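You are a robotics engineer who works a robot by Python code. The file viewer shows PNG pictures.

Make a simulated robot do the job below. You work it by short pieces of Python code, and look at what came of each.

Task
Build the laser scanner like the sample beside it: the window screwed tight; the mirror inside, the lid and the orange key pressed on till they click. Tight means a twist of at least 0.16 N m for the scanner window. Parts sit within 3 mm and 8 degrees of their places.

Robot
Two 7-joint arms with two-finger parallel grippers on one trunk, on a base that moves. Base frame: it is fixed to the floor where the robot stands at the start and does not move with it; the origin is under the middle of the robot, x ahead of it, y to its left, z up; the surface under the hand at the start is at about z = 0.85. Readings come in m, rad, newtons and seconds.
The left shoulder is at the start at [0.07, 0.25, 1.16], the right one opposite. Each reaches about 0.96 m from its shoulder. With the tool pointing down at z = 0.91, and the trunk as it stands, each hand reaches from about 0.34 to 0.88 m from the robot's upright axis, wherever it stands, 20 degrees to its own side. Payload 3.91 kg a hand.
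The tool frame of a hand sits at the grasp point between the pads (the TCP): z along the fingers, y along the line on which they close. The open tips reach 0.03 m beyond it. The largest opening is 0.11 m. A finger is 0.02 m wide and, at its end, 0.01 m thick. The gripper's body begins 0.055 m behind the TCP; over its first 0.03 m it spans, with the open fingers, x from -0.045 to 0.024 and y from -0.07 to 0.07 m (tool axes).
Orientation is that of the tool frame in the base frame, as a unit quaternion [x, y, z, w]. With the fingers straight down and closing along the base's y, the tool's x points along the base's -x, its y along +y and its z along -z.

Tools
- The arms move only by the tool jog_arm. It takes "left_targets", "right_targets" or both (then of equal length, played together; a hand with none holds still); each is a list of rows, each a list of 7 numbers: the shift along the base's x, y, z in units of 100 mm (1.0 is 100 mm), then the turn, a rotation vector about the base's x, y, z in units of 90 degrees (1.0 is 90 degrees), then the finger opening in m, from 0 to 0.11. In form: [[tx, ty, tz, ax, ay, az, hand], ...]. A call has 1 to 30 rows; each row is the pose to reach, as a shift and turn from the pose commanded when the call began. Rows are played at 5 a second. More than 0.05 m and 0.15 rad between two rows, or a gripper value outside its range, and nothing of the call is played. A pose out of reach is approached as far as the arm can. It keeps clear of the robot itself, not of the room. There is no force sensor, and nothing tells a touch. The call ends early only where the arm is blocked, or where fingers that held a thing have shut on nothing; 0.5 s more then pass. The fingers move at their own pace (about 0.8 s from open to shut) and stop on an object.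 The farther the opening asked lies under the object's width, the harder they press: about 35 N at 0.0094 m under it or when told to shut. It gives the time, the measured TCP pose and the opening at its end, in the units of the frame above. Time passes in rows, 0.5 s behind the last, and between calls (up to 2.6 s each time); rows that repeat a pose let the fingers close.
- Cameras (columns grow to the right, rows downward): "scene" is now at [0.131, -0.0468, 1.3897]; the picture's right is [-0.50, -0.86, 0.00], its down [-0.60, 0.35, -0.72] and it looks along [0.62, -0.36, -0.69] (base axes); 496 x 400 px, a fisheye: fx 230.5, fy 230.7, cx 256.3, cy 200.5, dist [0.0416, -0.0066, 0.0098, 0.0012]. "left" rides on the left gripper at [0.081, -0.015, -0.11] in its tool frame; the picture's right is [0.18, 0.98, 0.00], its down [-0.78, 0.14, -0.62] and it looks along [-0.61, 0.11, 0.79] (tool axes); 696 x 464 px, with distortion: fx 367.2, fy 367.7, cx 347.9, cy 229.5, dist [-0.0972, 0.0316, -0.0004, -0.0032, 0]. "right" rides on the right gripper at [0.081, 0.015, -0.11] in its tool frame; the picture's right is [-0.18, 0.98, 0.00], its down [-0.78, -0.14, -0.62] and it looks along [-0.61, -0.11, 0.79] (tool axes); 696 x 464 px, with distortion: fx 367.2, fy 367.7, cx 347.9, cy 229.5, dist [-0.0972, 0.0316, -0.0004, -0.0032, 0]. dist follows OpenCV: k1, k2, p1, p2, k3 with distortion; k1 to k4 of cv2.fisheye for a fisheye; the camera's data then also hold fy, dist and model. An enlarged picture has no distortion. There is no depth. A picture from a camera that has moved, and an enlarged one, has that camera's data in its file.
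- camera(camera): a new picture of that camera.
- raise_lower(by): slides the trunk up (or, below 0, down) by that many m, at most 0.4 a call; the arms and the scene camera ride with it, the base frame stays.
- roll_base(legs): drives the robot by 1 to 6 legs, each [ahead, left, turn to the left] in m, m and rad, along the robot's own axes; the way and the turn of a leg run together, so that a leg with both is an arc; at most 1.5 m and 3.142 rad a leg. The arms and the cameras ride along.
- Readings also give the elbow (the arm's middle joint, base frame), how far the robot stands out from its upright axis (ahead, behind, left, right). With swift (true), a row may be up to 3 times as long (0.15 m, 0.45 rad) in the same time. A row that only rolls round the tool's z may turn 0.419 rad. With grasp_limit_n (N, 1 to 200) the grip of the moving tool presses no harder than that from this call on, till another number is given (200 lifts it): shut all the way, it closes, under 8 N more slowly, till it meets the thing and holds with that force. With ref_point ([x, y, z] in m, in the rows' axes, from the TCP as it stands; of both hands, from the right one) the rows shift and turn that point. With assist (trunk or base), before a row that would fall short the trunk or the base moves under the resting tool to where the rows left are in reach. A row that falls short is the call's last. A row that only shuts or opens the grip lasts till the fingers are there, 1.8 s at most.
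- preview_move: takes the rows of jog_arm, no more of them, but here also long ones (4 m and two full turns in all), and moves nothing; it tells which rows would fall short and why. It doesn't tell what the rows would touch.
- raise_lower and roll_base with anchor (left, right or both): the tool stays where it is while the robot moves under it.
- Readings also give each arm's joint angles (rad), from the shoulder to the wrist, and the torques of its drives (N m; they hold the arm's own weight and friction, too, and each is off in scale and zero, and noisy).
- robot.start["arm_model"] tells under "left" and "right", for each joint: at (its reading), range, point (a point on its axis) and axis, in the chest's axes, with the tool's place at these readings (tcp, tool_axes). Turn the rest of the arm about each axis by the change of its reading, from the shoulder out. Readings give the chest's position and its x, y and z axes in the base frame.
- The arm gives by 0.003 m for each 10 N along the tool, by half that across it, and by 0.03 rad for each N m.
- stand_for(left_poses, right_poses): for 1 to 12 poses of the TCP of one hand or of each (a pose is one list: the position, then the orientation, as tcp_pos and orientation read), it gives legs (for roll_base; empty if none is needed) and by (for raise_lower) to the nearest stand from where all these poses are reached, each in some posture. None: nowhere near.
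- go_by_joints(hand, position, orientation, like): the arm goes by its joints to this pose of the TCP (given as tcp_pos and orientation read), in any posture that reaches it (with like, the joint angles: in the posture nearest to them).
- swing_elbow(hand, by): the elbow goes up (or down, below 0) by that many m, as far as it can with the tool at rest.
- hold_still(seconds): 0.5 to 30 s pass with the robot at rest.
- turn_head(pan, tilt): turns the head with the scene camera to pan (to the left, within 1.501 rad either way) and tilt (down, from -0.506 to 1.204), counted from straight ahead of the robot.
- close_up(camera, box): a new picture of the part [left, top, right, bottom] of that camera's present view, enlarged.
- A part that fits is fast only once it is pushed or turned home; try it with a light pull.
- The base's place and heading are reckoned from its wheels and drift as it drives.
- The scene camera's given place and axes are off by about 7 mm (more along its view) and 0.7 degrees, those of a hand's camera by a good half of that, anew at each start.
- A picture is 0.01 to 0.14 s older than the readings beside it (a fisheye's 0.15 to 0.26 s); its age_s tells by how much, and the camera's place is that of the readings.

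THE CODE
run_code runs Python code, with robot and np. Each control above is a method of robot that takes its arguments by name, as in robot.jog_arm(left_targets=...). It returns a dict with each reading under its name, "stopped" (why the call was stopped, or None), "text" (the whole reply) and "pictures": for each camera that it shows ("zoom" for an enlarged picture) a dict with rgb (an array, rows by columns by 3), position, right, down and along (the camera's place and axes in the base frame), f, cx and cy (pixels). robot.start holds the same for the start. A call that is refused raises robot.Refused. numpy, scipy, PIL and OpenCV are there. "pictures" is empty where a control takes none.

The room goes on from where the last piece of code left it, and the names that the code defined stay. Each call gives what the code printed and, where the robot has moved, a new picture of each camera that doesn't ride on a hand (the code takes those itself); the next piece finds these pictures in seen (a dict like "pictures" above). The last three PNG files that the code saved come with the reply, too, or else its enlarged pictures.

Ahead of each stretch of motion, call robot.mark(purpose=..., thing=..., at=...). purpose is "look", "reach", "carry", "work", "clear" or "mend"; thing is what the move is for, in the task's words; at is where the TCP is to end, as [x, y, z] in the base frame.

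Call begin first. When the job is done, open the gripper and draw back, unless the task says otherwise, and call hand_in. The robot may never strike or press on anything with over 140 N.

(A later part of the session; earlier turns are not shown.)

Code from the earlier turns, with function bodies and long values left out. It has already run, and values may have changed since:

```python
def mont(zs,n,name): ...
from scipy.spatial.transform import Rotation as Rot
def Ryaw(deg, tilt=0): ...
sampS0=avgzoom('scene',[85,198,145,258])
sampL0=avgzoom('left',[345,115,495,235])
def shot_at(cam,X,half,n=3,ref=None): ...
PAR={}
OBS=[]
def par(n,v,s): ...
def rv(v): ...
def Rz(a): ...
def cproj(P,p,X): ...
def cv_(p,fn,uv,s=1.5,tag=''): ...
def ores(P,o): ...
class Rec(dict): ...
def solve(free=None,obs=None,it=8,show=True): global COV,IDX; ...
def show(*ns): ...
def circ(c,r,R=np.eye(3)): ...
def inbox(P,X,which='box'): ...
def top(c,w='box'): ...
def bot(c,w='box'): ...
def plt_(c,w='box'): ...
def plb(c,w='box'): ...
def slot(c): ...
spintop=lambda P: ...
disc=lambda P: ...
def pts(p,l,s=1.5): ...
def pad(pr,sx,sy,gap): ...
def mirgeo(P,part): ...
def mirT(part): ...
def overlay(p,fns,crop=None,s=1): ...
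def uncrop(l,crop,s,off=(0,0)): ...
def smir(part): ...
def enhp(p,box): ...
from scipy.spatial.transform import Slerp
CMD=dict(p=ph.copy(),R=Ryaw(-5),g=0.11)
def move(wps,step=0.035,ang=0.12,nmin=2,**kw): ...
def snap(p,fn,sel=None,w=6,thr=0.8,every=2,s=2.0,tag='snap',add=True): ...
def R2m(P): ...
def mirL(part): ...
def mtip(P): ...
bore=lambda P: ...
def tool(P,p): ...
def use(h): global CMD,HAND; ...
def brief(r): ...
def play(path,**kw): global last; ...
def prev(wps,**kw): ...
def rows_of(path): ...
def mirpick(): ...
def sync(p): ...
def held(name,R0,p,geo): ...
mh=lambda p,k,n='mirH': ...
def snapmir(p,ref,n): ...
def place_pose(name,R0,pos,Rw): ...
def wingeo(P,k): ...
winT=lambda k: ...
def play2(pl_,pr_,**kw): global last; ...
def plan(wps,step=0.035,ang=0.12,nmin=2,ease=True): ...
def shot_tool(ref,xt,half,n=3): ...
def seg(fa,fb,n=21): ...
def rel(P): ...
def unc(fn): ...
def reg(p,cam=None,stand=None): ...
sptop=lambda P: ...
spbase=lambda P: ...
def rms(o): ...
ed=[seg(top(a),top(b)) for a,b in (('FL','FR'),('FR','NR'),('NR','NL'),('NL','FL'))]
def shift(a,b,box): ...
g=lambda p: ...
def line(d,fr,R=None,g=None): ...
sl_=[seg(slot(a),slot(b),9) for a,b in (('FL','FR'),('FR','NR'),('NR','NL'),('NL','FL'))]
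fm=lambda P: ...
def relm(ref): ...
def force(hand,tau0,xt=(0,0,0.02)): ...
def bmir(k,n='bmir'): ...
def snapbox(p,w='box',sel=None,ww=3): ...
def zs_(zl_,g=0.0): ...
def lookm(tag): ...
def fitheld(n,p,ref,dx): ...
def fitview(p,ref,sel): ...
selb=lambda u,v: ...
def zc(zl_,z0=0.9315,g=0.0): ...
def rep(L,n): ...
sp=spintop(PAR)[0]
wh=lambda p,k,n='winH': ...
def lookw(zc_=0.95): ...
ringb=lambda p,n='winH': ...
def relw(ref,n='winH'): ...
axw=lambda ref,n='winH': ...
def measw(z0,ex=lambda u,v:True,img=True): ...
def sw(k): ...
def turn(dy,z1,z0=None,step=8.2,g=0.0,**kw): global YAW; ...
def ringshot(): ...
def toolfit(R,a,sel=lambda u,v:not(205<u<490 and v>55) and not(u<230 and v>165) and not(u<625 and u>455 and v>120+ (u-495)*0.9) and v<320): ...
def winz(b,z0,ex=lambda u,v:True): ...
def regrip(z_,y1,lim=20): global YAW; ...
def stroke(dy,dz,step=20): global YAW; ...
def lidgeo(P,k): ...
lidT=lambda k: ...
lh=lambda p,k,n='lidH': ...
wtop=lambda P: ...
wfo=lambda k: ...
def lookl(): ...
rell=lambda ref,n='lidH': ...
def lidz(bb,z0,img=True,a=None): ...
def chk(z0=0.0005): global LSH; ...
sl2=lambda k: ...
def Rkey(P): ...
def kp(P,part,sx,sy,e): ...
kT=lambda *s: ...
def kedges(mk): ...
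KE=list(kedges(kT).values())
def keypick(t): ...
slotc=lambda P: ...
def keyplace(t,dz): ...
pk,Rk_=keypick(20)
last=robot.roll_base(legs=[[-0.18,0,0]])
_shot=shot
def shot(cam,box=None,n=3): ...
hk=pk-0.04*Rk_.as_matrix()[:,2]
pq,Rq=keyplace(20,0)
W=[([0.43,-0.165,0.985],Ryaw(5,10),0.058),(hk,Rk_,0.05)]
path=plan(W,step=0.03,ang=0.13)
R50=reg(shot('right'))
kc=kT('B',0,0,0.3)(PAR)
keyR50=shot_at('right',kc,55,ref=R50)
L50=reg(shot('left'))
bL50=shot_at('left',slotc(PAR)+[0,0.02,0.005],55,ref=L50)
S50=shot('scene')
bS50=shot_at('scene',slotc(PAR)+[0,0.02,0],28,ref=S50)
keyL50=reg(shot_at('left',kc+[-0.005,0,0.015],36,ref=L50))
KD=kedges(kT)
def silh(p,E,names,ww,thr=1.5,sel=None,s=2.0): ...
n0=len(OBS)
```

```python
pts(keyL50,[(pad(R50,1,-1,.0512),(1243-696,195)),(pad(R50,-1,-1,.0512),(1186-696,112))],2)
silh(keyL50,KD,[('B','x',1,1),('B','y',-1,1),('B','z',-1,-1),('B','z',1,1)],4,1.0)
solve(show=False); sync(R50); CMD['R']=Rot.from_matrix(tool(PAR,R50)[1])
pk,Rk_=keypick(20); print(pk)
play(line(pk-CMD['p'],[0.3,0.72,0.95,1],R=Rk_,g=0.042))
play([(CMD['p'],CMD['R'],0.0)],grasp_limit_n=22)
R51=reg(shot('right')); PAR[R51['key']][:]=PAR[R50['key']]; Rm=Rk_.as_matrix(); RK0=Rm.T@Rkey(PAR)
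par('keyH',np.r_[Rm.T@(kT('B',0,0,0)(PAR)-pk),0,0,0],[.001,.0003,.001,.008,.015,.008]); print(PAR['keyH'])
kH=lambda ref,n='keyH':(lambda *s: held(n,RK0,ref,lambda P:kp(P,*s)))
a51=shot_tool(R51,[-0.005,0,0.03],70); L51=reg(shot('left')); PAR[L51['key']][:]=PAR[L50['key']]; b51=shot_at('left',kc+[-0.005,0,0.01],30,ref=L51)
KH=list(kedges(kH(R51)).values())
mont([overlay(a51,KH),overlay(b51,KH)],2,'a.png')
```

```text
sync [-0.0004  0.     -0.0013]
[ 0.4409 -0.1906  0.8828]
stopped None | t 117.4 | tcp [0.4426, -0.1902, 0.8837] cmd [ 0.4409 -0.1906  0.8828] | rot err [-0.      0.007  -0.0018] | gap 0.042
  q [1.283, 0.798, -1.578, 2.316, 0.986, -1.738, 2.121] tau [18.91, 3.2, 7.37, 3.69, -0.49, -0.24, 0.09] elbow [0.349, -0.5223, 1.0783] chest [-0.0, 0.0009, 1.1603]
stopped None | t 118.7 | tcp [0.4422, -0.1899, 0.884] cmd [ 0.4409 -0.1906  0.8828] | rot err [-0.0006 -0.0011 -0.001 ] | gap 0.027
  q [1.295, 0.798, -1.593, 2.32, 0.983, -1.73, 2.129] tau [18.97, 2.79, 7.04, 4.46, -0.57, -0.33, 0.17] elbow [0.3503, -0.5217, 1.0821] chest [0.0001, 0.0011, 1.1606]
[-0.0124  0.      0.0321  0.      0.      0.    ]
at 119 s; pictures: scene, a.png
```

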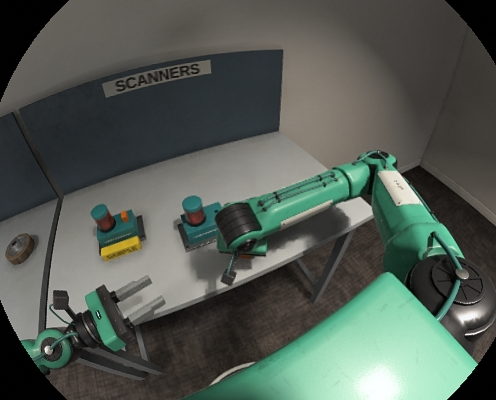

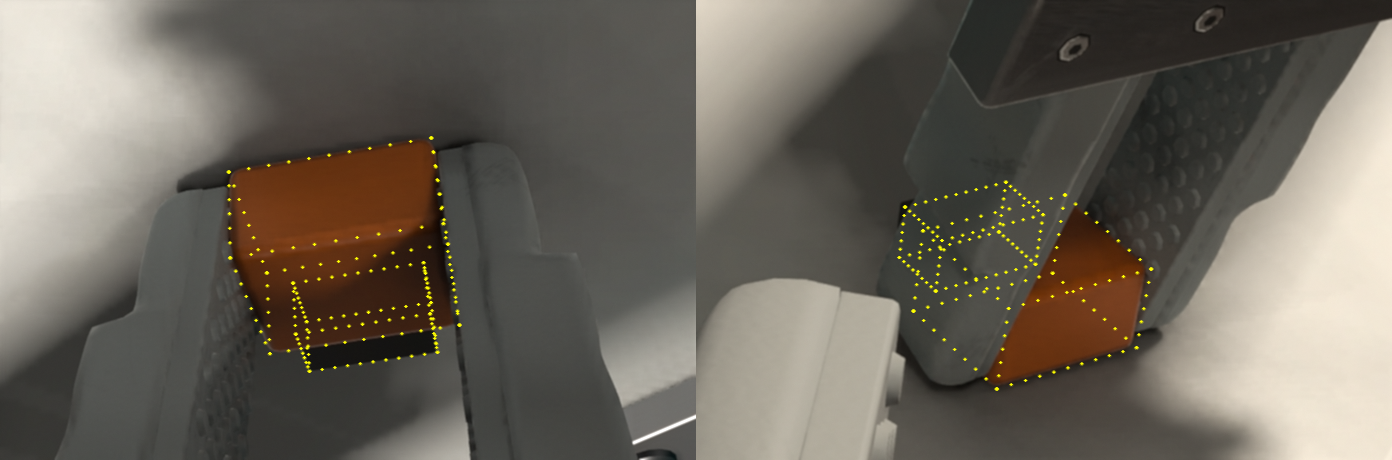

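```python
ks=[('B','x',1,1),('B','x',-1,0),('P','x',-1,1)]
KD51=kedges(kH(R51)); print(silh(a51,KD51,ks,4,1.0),silh(a51,KD51,[('P','z',1,-1),('P','z',-1,-1)],3,1.0,lambda u,v:v>356-0.16*(u-270)))
solve(show=False); show('keyH')
RwK=Rz(PAR['box'][3]); phk,Rhk=place_pose('keyH',RK0,slotc(PAR)+[0,0,0.020],RwK); print(phk)
sl2_=Slerp([0,1],Rot.concatenate([Rk_,Rhk]))
W=[(pk+[0,-0.004,0.04],sl2_(0.03),0),([0.49,-0.24,0.985],sl2_(0.45),0),([0.575,-0.222,0.985],sl2_(0.93),0),(phk,Rhk,0)]
path=plan(W,step=0.025,ang=0.115); path.insert(-1,(0.15*path[-2][0]+0.85*path[-1][0],path[-1][1],0.0))
HP=np.array([[x,y,z] for x in(-.045,0,.024) for y in np.linspace(-.07,.07,7) for z in(-.055,-.085,-.12)]+[[x,y,z] for x in(-.025,.012) for y in(-.026,0,.026) for z in (0.042,0,-.03)])
def clear(p,R):
    X=HP@R.as_matrix().T+p; Lc=(X-PAR['box'][:3])@Rz(PAR['box'][3]); db=np.linalg.norm(np.maximum(np.c_[np.abs(Lc[:,0])-.04,np.abs(Lc[:,1])-.063,Lc[:,2]],0),axis=1).min()
    dw=np.linalg.norm(np.maximum(np.c_[np.linalg.norm(X[:,:2]-sp[:2],axis=1)-.03,X[:,2]-.978],0),axis=1).min(); return round(db,3),round(dw,3),round(X[:,2].min()-.8495,3)
cl=np.array([clear(p,R) for p,R,_ in path]); print(len(path),cl.T)
pv=robot.preview_move(right_targets=rows_of(path+[(phk-[0,0,0.032],Rhk,0)]))['text']; print(pv)
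if pv.startswith('every') and cl[:,1].min()>0.015 and cl[:,0].min()>0.003:
    robot.mark(purpose='carry',thing='orange key',at=(phk-[0,0,0.02]).tolist()); play(path)
    def lookk():
        R=reg(shot('right')); a=shot_tool(R,[-0.018,0,0.03],85); L=reg(shot('left')); b=reg(shot_at('left',slotc(PAR)+[0,0,0.012],32,ref=L)); S=shot('scene'); cc=reg(shot_at('scene',slotc(PAR)+[0,0.01,0.01],22,ref=S))
        if not PAR[L['key']].any(): PAR[L['key']][:]=PAR[L50['key']]
        return R,a,b,cc
    R52,a52,b52,c52=lookk(); KH=list(kedges(kH(R52)).values())
    mont([overlay(a52,KH+ed+sl_),overlay(b52,KH+ed+sl_),overlay(c52,KH+ed+sl_),a52,b52,c52],2,'a.png')
```

```text
[9, 9, 9] [4, 4]
keyH [-0.0124  0.0001  0.0321 -0.0011  0.0007  0.0016] +- [0.0005 0.0001 0.0007 0.0074 0.01   0.0064]
[ 0.5867 -0.2033  0.9497]
19 [[0.061 0.061 0.061 0.06  0.058 0.057 0.057 0.057 0.052 0.047 0.043 0.04  0.037 0.035 0.034 0.034 0.02  0.007 0.005]
 [0.067 0.068 0.072 0.08  0.091 0.099 0.104 0.098 0.089 0.078 0.066 0.056 0.048 0.042 0.038 0.035 0.025 0.018 0.017]
 [0.007 0.024 0.037 0.05  0.063 0.073 0.08  0.083 0.083 0.082 0.083 0.084 0.086 0.089 0.092 0.092 0.077 0.065 0.062]]
every row is in reach
stopped None | t 123.6 | tcp [0.5875, -0.2031, 0.9517] cmd [ 0.5867 -0.2033  0.9497] | rot err [ 0.003   0.0033 -0.0035] | gap 0.027
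  q [0.934, 1.002, -1.077, 1.689, 2.396, -0.939, 1.806] tau [20.56, 8.5, 9.12, 5.03, 0.52, 0.06, 0.18] elbow [0.2582, -0.5745, 1.0326] chest [0.0028, 0.0013, 1.1599]
at 124 s; pictures: scene, a.png
```

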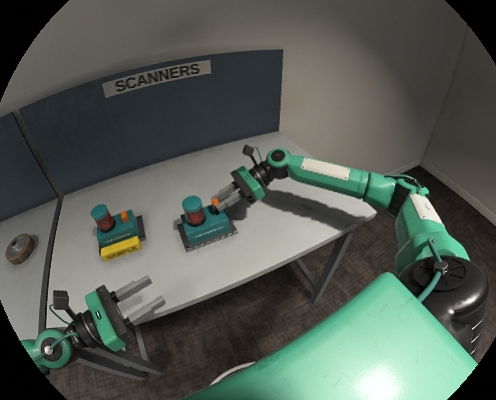

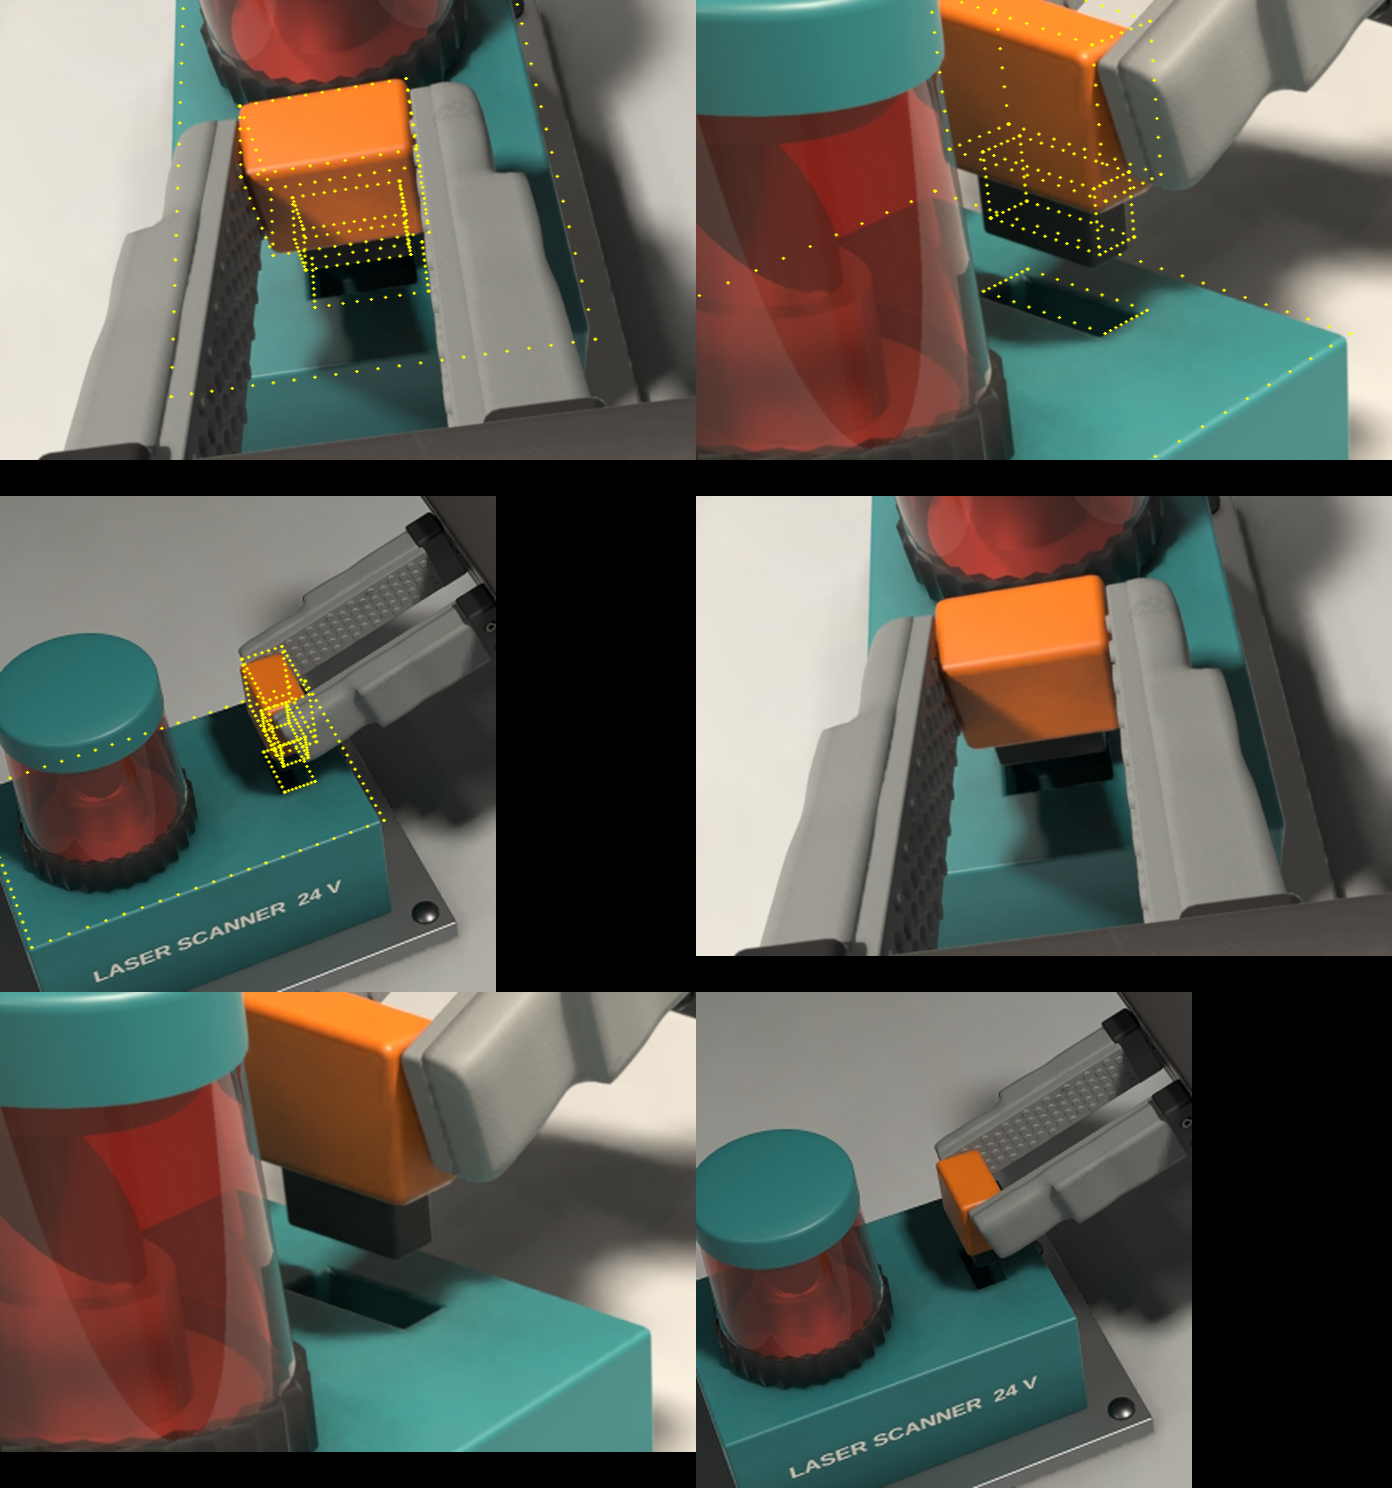

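```python
K=kH(R52); KD52=kedges(K); o=np.array([0,992]); n0=len(OBS)
pts(b52,[(K('P',1,1,1),np.array([288,1224])-o),(K('P',-1,1,1),np.array([397,1260])-o),(K('P',-1,-1,1),np.array([432,1240])-o),(slot('NL'),np.array([404,1329])-o),(slot('NR'),np.array([446,1306])-o),(slot('FR'),np.array([327,1266])-o),(top('NR'),np.array([651,1330])-o)],1.5)
o=np.array([696,496])
pts(a52,[(slot('NR'),np.array([1005,796])-o),(slot('FR'),np.array([1114,780])-o),(top('FR'),np.array([1285,826])-o)],1.5)
solve(show=False); del OBS[n0:]
print(silh(b52,KD52,[('P','x',1,1),('P','y',-1,1),('B','x',1,0)],4,1.5,lambda u,v:u>280,1.5),silh(b52,KD52,[('P','z',1,1),('P','z',-1,-1)],4,1.5,lambda u,v:v>(180 if u<350 else 205),1.5),silh(b52,KD52,[('B','x',-1,1)],4,1.5,lambda u,v:u<425))
print([len(snap(b52,e,lambda u,v:u>440 or (u>300 and v>268),w=4,every=1,thr=1.5,s=1.5)) for e in ed[1:3]+sl_])
print(silh(a52,KD52,ks,3,1.0),[len(snap(a52,e,lambda u,v:v<115 or (u>530 and v<320) or (255<u<435),w=4,every=1,thr=1.5)) for e in ed[:3]],len(snap(a52,sl_[1],w=3,every=1)))
print([len(snap(c52,e,lambda u,v:v>255 and u>330 or v>340 or 175<u<235,w=3,every=1,thr=1.5,s=1.2)) for e in ed],[len(snap(c52,e,lambda u,v:v>270,w=2.5,every=1,thr=1,s=1.2)) for e in sl_],silh(c52,KD52,[('B','z',1,1),('B','x',1,0),('B','x',-1,1)],3,2,lambda u,v:u<275 or v<200,1.5))
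solve(); show('keyH','keydim','slot','stand3')
relk=lambda ref,n='keyH':(lambda P: (kH(ref,n)('P',0,0,1)(P)[0]-slotc(P))@Rz(P['box'][3]))
rotk=lambda ref,n='keyH':(lambda P: Rot.from_matrix(tool(P,ref)[1]@rv(P[n][3:])@RK0@Rz(P['box'][3]).T).as_rotvec())
print(unc(relk(R52)),unc(rotk(R52)))
mont([overlay(a52,KH+ed+sl_),overlay(b52,KH+ed+sl_)],2,'a.png')
```

```text
[9, 5, 7] [6, 5] [3]
[10, 8, 4, 7, 8, 7]
[9, 9, 9] [11, 9, 5] 8
[4, 3, 17, 5] [0, 0, 7, 1] [0, 0, 0]
  res snap n_left_0.3583_0.1654_1.0926 2.6
  res snap n_scene_0.1293_-0.0441_1.3908 2.0
keyH [-0.0129  0.      0.0327 -0.0007 -0.0119  0.0032] +- [0.0003 0.0001 0.0005 0.0061 0.0071 0.0052]
keydim [0.0137 0.0073 0.0229 0.0098 0.0046 0.0102] +- [0.0001 0.0001 0.0002 0.0001 0.0001 0.0001]
slot [-0.0415  0.011   0.0057] +- [0.0001 0.0001 0.0001]
stand3 [-0.0004 -0.0011  0.002 ] +- [0.0011 0.0016 0.0024]
(array([ 0.0005, -0.0008,  0.0101]), array([0.0001, 0.0001, 0.0001])) (array([-0.011 ,  0.0086, -0.0015]), array([0.0075, 0.006 , 0.0063]))
at 124 s; pictures: a.png
```

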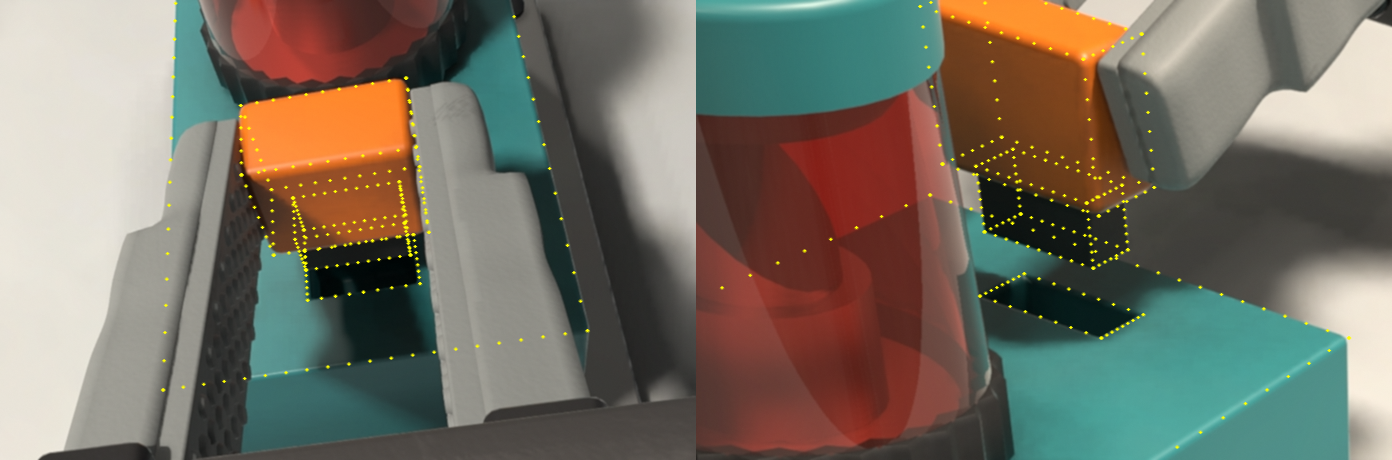

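```python
sync(R52); t52,Rt52=tool(PAR,R52); CMD['R']=Rot.from_matrix(Rt52)
tip=K('P',0,0,1)(PAR)[0]; dR=Rot.from_rotvec(-0.7*rotk(R52)(PAR)); Rc=dR*CMD['R']
ps=slotc(PAR)+[0.0001,0.0002,-PAR['keydim'][5]]+dR.apply(t52-tip); xy=ps[:2]; zk0=ps[2]; print(ps)
tauR=np.array(last['right_joint torques'])
robot.mark(purpose='work',thing='orange key',at=ps.tolist())
play(zs_(zk0+np.array([0.016,0.012,0.008,0.004,0.001,0.0]))); print(force('right',tauR,(0,0,0.03)))
R53,a53,b53,c53=lookk()
par('kfin',[0,0,0.001,0,0,0],[.0004,.0004,.004,.02,.02,.02])
kF=lambda *s:(lambda P: inbox(P,rv(P['kfin'][3:])@kp(P,*s)+[0,P['slot'][0],0]+P['kfin'][:3])[0]); KF=kedges(kF)
def keyz(b,a,img=True):
    n0=len(OBS); [snap(b,e,lambda u,v:u>560 or v>350,w=6,every=1,thr=1.5,s=1.5) for e in ed[1:3]]
    snap(b,lambda P: lidgeo(P,'l')+wtop(P)-[0,0,P['liddim'][2]-0.0003],lambda u,v:v>85 and u<230,w=7,every=1,s=3); solve(free=[b['key']],obs=OBS[n0:],show=False); del OBS[n0:]
    for ww in (12,4):
        del OBS[n0:]; k=silh(b,KF,[('B','x',-1,1)],ww,2,lambda u,v:285<u<420)+silh(b,KF,[('B','x',1,0)],ww,2,lambda u,v:u>305); solve(free=['kfin'],obs=OBS[n0:],show=False)
    del OBS[n0:]; print('key gap',k,PAR['kfin'][:3]*1000,PAR['kfin'][3:],'in hand',shift(a52,a,[270,150,390,200]))
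    if img: mont([a,overlay(b,list(KF.values())+ed)],2,'a.png')
keyz(b53,a53)
```

```text
sync [ 0.0007 -0.0011  0.0011]
[ 0.5869 -0.2036  0.9303]
stopped None | t 125.0 | tcp [0.587, -0.2027, 0.9337] cmd [ 0.5869 -0.2036  0.9303] | rot err [ 0.0119 -0.0033 -0.0021] | gap 0.027
  q [0.894, 0.988, -1.065, 1.667, 2.41, -0.935, 1.754] tau [13.96, 8.74, 4.57, 2.48, -1.14, -0.15, 0.03] elbow [0.2561, -0.5756, 1.0201] chest [0.0006, -0.0003, 1.1602]
(array([  0.9149,   0.583 , -10.4983]), array([-6.6 ,  0.24, -4.55, -2.55, -1.66, -0.21, -0.15]))
key gap [2, 7] [0.     0.0689 2.7996] [-0.0075  0.0024  0.0005] in hand [-0.603  -6.1381]
at 125 s; pictures: scene, a.png
```

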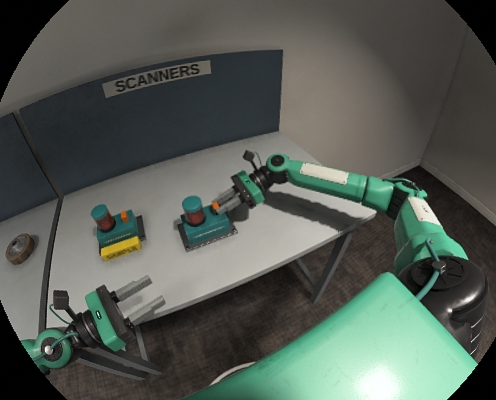

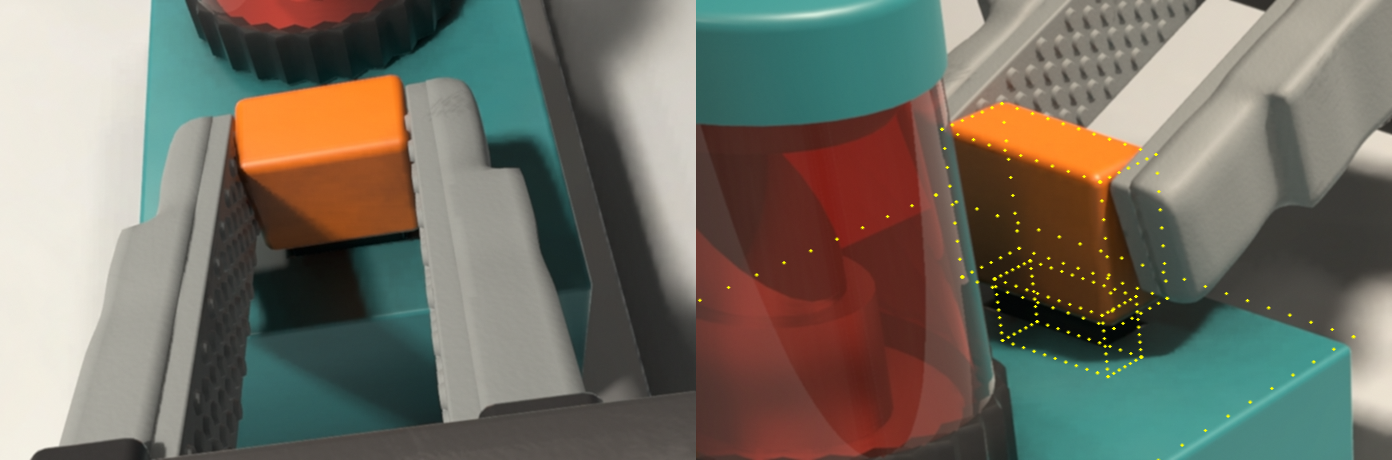

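```python
def zk(zl_,z0,g=0.0): return [(np.r_[xy,z_],Rot.from_rotvec(np.array([-1.8,0.1,0])*max(0,z0-z_))*Rc,g) for z_ in zl_]
play(zk(zk0+np.array([-0.002,-0.0045,-0.006]),zk0+0.002),grasp_limit_n=200); print(force('right',tauR,(0,0,0.03)))
def keyz(b,a,img=True):
    n0=len(OBS)
    for ww in (14,4):
        del OBS[n0:]; [snap(b,e,lambda u,v:u>560 or v>360,w=ww,every=1,thr=1.5,s=1.5) for e in ed[1:3]]; solve(free=[b['key']],obs=OBS[n0:],show=False)
    for ww in (14,4):
        del OBS[n0:]; k=silh(b,KF,[('B','x',-1,1)],ww,3,lambda u,v:285<u<420)+silh(b,KF,[('B','x',1,0)],ww,2,lambda u,v:u>305); solve(free=['kfin'],obs=OBS[n0:],show=False)
    del OBS[n0:]; print('key gap',k,PAR['kfin'][:3]*1000,PAR['kfin'][3:],'in hand',shift(a52,a,[270,70,390,200])-[a['cx']-a52['cx'],a['cy']-a52['cy']])
    if img: mont([a,overlay(b,list(KF.values())+ed)],2,'a.png')
keyz(b53,a53,False)
R54,a54,b54,c54=lookk(); PAR['kfin'][2]=0.002; keyz(b54,a54)
par('skey',0.001,0.004); kS=lambda *s:(lambda P: inbox(P,kp(P,*s)+[0,P['slot'][0],P['skey'][0]],'samp')[0]); KS=kedges(kS)
mont([overlay(sampS0,list(KS.values()),[300,110,400,210],5),overlay(sampL0,list(KS.values()),[140,160,270,300],3.6)],2,'b.png')
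```

```text
stopped None | t 125.7 | tcp [0.5872, -0.2023, 0.9304] cmd [ 0.5869 -0.2036  0.9243] | rot err [ 0.0211 -0.0075 -0.0046] | gap 0.0268
  q [0.888, 0.986, -1.066, 1.663, 2.405, -0.932, 1.747] tau [11.7, 9.56, 2.26, 3.34, -1.59, -0.69, 0.13] elbow [0.2594, -0.5744, 1.021] chest [0.0006, 0.0, 1.1602]
(array([ -1.2279,   0.0429, -13.5689]), array([-8.86,  1.06, -6.86, -1.69, -2.11, -0.75, -0.05]))
key gap [7, 7] [0.0003 0.1216 4.9511] [-0.0117 -0.0126 -0.0066] in hand [-12.3467   3.4239]
key gap [7, 7] [-0.0001 -0.0683  0.9636] [ 0.0069 -0.0032 -0.0017] in hand [ 5.2264 -0.3001]
at 126 s; pictures: scene, a.png, b.png
```

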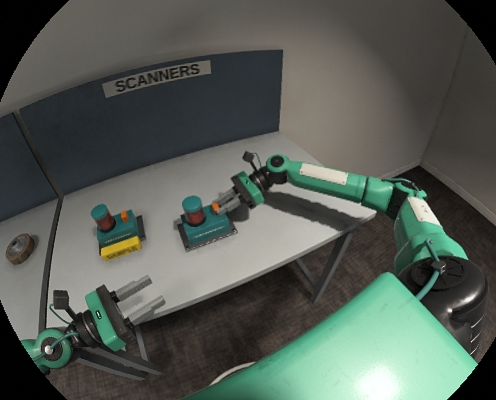

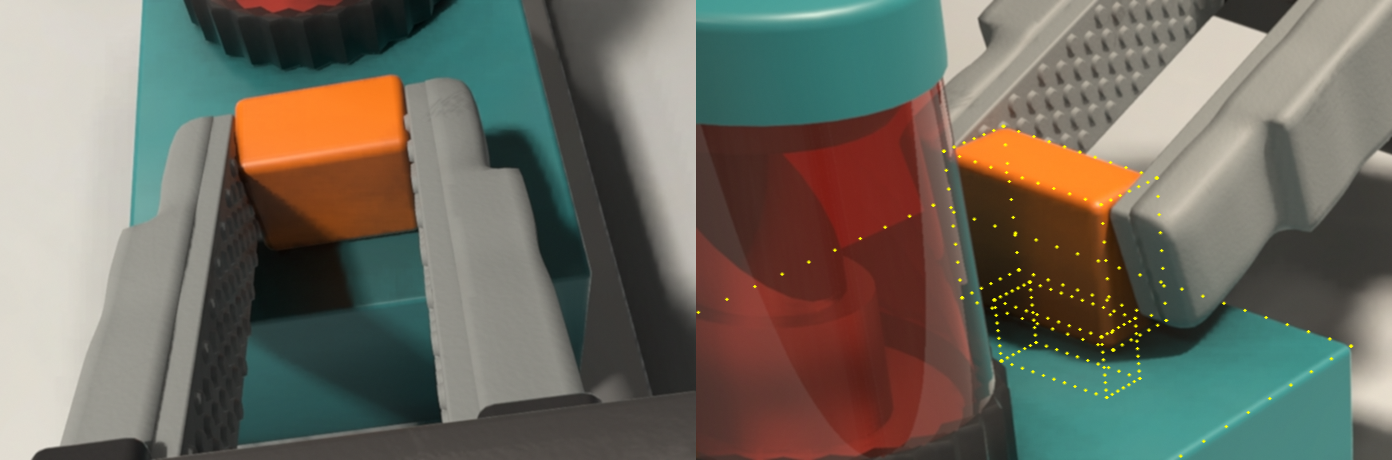

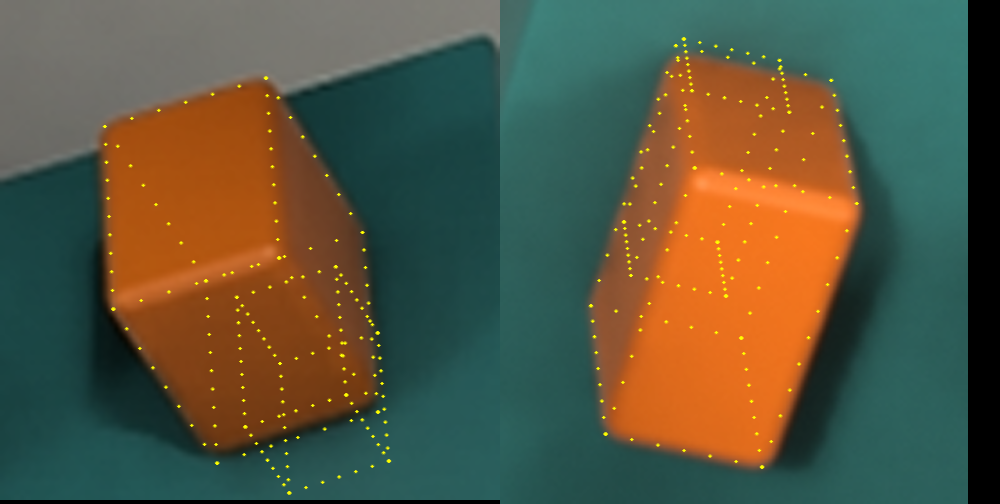

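```python
play(zk(zk0+np.array([-0.009,-0.0105]),zk0+0.001)); print(force('right',tauR,(0,0,0.03)))
R55,a55,b55,c55=lookk(); keyz(b55,a55,False)
play(zk(zk0+np.array([-0.006,-0.002,-0.0005]),zk0+0.000)); print(force('right',tauR,(0,0,0.03)))
R56,a56,b56,c56=lookk(); keyz(b56,a56,False)
play(zs_(zk0+np.array([-0.0005,0.0015,0.004,0.005])),grasp_limit_n=3); print(force('right',tauR,(0,0,0.03)))
R57,a57,b57,c57=lookk(); keyz(b57,a57,False)
mont([a55,b55,a57,b57],2,'a.png')
```

```text
stopped None | t 126.3 | tcp [0.5871, -0.2023, 0.9303] cmd [ 0.5869 -0.2036  0.9198] | rot err [ 0.0293 -0.0106 -0.0081] | gap 0.0268
  q [0.887, 0.984, -1.065, 1.662, 2.405, -0.93, 1.745] tau [6.74, 10.69, -2.5, 1.02, -3.55, -1.12, 0.05] elbow [0.2594, -0.5744, 1.021] chest [0.0001, 0.002, 1.1614]
(array([ -1.1207,  -1.4218, -24.6495]), array([-13.82,   2.19, -11.62,  -4.01,  -4.07,  -1.18,  -0.13]))
key gap [7, 7] [-0.0003 -0.0456  0.8137] [ 0.0043 -0.0105 -0.0063] in hand [ 4.8989 -0.3634]
stopped None | t 127.1 | tcp [0.5874, -0.2023, 0.9304] cmd [ 0.5869 -0.2036  0.9298] | rot err [ 0.0078 -0.0021 -0.0013] | gap 0.0268
  q [0.89, 0.984, -1.065, 1.663, 2.403, -0.937, 1.754] tau [16.96, 8.84, 6.56, 4.98, 0.04, -0.16, 0.15] elbow [0.2578, -0.5709, 1.021] chest [0.0025, 0.0012, 1.1612]
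(array([-0.5503,  0.7664, -3.8748]), array([-3.6 ,  0.34, -2.56, -0.05, -0.48, -0.22, -0.03]))
key gap [7, 7] [-0.0001 -0.0895  0.8717] [ 0.0093 -0.0013 -0.0009] in hand [ 4.5736 -0.154 ]
stopped None | t 128.1 | tcp [0.5871, -0.2025, 0.9308] cmd [ 0.5869 -0.2036  0.9353] | rot err [ 0.0019  0.0026 -0.0051] | gap 0.0278
  q [0.892, 0.991, -1.066, 1.674, 2.396, -0.93, 1.768] tau [22.42, 9.39, 10.74, 6.77, 1.46, -0.25, 0.27] elbow [0.256, -0.5771, 1.0215] chest [0.0033, -0.0, 1.161]
(array([-2.6616, -1.605 ,  5.5812]), array([ 1.86,  0.89,  1.62,  1.74,  0.94, -0.31,  0.09]))
key gap [7, 7] [-0.     -0.0214  0.9502] [ 0.0021 -0.002  -0.0006] in hand [11.6393 -0.113 ]
at 128 s; pictures: scene, a.png
```

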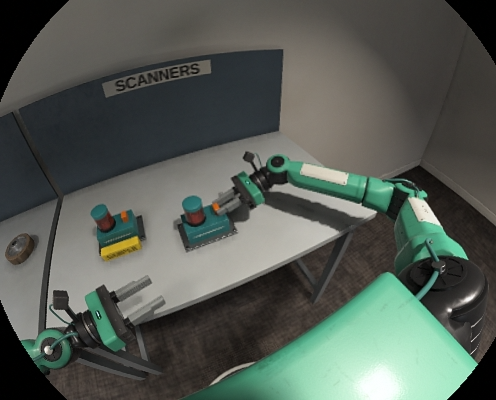

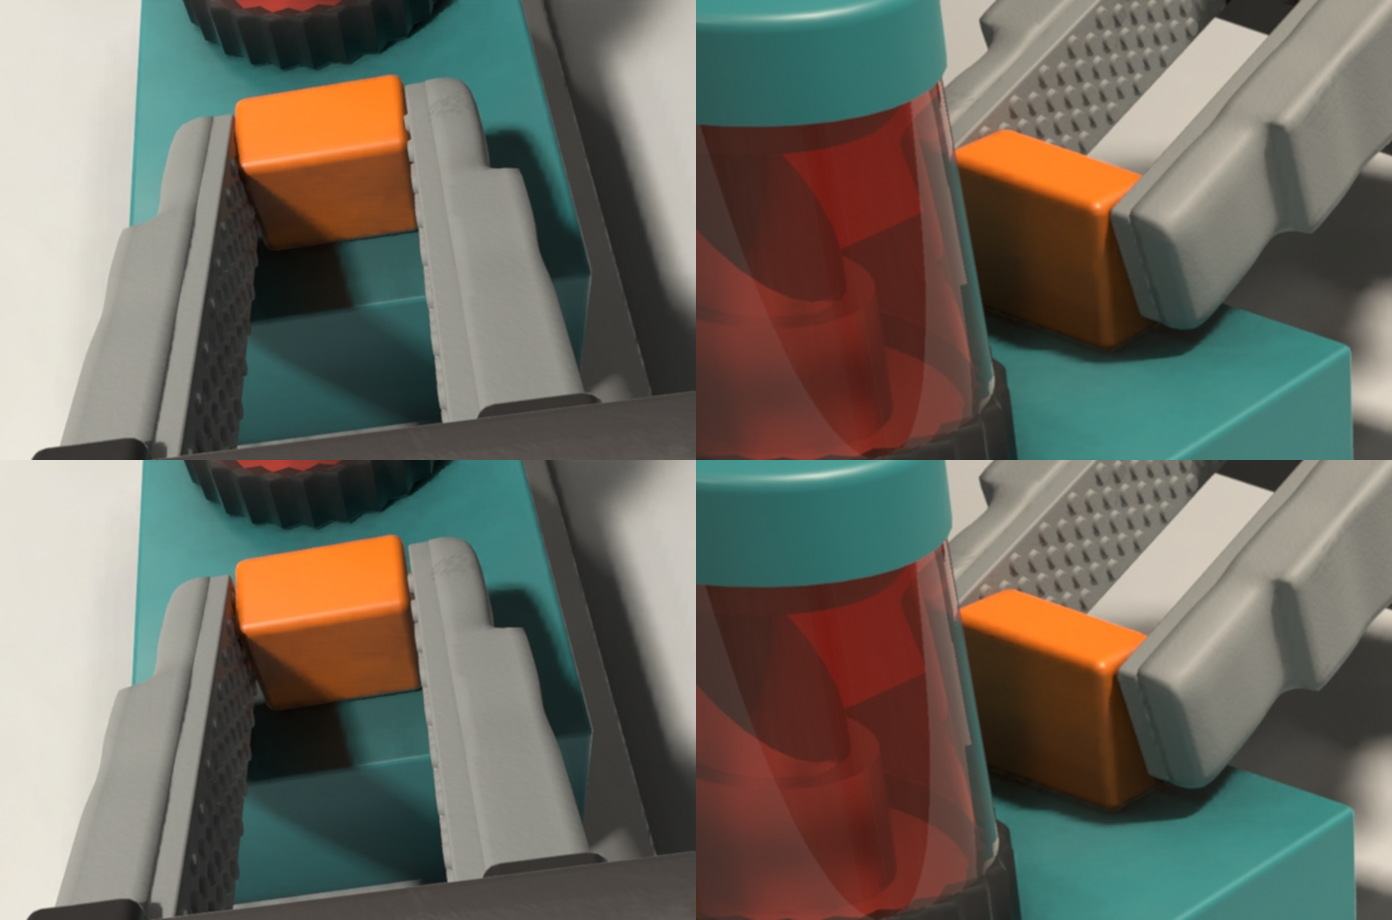

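```python
p0=CMD['p'].copy(); zt=Rc.as_matrix()[:,2]; pe=p0-0.11*zt+[0,0,0.05]
robot.mark(purpose='clear',thing='orange key',at=pe.tolist())
CMD['g']=0.06
play([(p0,Rc,0.06)]+plan([(p0-0.035*zt+[0,0,0.004],Rc,0.06),(pe,Rc,0.06)],step=0.026))
L60=reg(shot('left')); fL60=reg(shot_at('left',sp+[0,-0.02,0.0],58,ref=L60)); S60=shot('scene'); fS=reg(shot('scene',[174,190,240,256])); sS=reg(shot('scene',[83,198,149,264])); R60=reg(shot('right'))
n0=len(OBS)
for ww in (8,3):
    del OBS[n0:]; [snap(fL60,e,lambda u,v:u>520 or v>345,w=ww,every=1,thr=1.5,s=1.5) for e in ed]; [snap(fS,e,lambda u,v:u>345 or v>290,w=ww,every=1,thr=1.5,s=1.2) for e in ed]; solve(free=[fL60['key'],fS['key']],obs=OBS[n0:],show=False)
mont([fS,sS,overlay(fL60,[bmir(k,'bm15') for k in 'tf']+ed),R60],2,'a.png')
```

```text
stopped None | t 130.3 | tcp [0.5812, -0.3069, 1.0216] cmd [ 0.5807 -0.3073  1.0216] | rot err [-0.0012  0.0025 -0.0001] | gap 0.0599
  q [0.977, 1.161, -0.977, 1.63, 2.527, -1.164, 1.78] tau [17.74, 9.94, 10.12, 3.66, 0.82, 0.19, 0.14] elbow [0.2174, -0.6107, 1.0731] chest [0.002, 0.0011, 1.161]
at 130 s; pictures: scene, a.png
```

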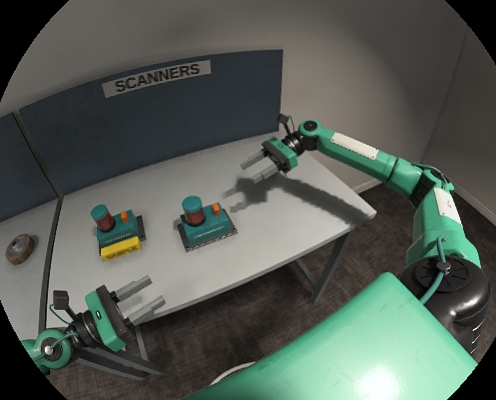

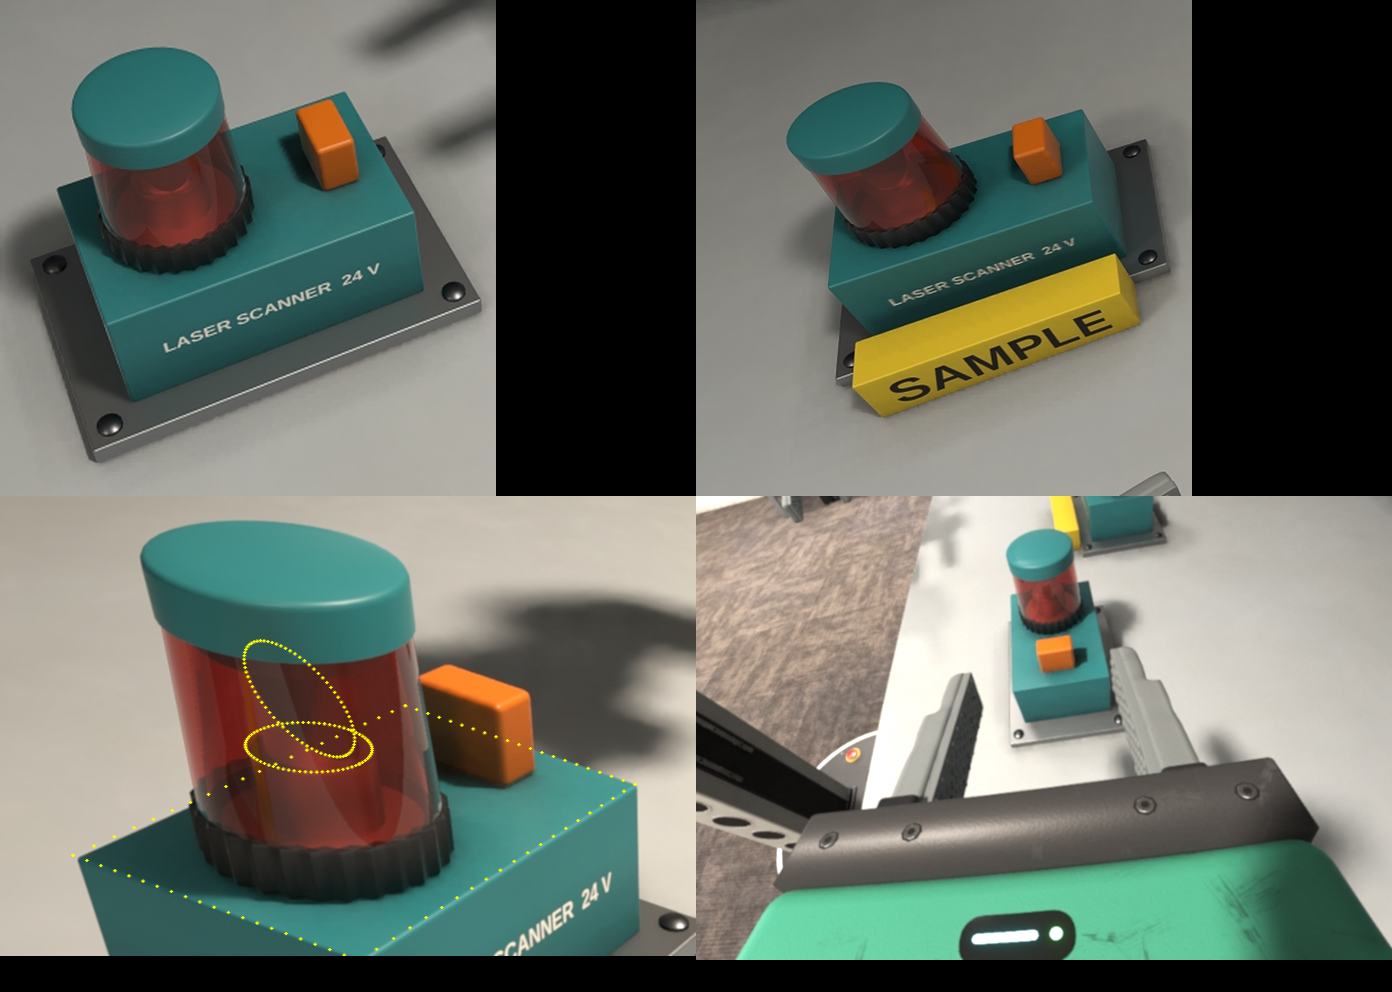

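```python
del OBS[n0:]; o=np.array([0,496])
pts(fL60,[(top('FL'),np.array([77,858])-o),(top('NR'),np.array([637,786])-o)],1); pts(fS,[(top('FL'),(56,188)),(top('NL'),(107,324)),(top('NR'),(414,210)),(top('FR'),(345,92))],1)
solve(free=[fL60['key'],fS['key']],obs=OBS[n0:],show=False)
[snap(fL60,e,lambda u,v:u>545 or v>415 or u<185,w=3,every=1,thr=1.5,s=1.5) for e in ed]
par('flid',[0,0,0.057],[.001,.001,.003]); fl_=lambda k:(lambda P: inbox(P,lidgeo(P,k)+[0,P['spin'][0],-P['liddim'][2]]+P['flid']))
par('fm',[0,0,0.0006,0,0,0],[.0005,.0005,.003,.01,.01,.1])
solve(free=[fL60['key'],fS['key']],obs=OBS[n0:],show=False)
for p in (fL60,fS):
    ct=cproj(PAR,p,fl_('t')(PAR)).mean(0); cl=cproj(PAR,p,fl_('l')(PAR)).mean(0); dn=(cl-ct)/np.linalg.norm(cl-ct)
    snap(p,fl_('t'),lambda u,v:(np.array([u,v])-ct)@dn<-15,w=5,s=1); snap(p,fl_('l'),lambda u,v:(np.array([u,v])-cl)@dn>15,w=5,s=1)
print(len(snap(fL60,bmir('f','fm'),lambda u,v:v>178,w=4,thr=0.8)),len(snap(fS,bmir('f','fm'),lambda u,v:v>172,w=3,thr=0.8)))
solve(free=[fL60['key'],fS['key'],'flid','fm'],obs=OBS[n0:],show=False); show('flid','fm'); print('sample lid',PAR['slid2'],'sample mirror',PAR['smir'])
mont([overlay(fL60,[bmir(k,'fm') for k in 'f']+ed+[fl_('l')]),overlay(fS,[bmir('f','fm'),fl_('l')]+ed+list(KF.values())[:12])],2,'a.png')
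```

```text
22 12
flid [0.     0.0003 0.0572] +- [0.0003 0.0002 0.0002]
fm [-0.      0.0001  0.0007 -0.0018  0.0014  0.0031] +- [0.0003 0.0003 0.0003 0.009  0.0088 0.0294]
sample lid [0.0572] sample mirror [3.1252 0.0009]
at 130 s; pictures: a.png
```

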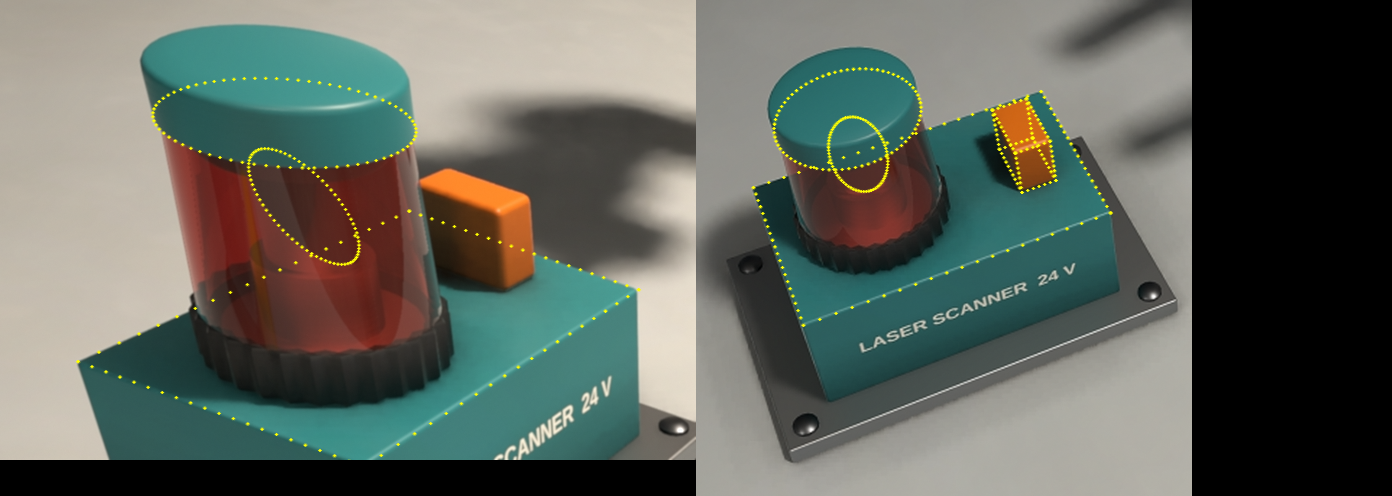

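Request:
hand_in()

```text
Handed in.
```

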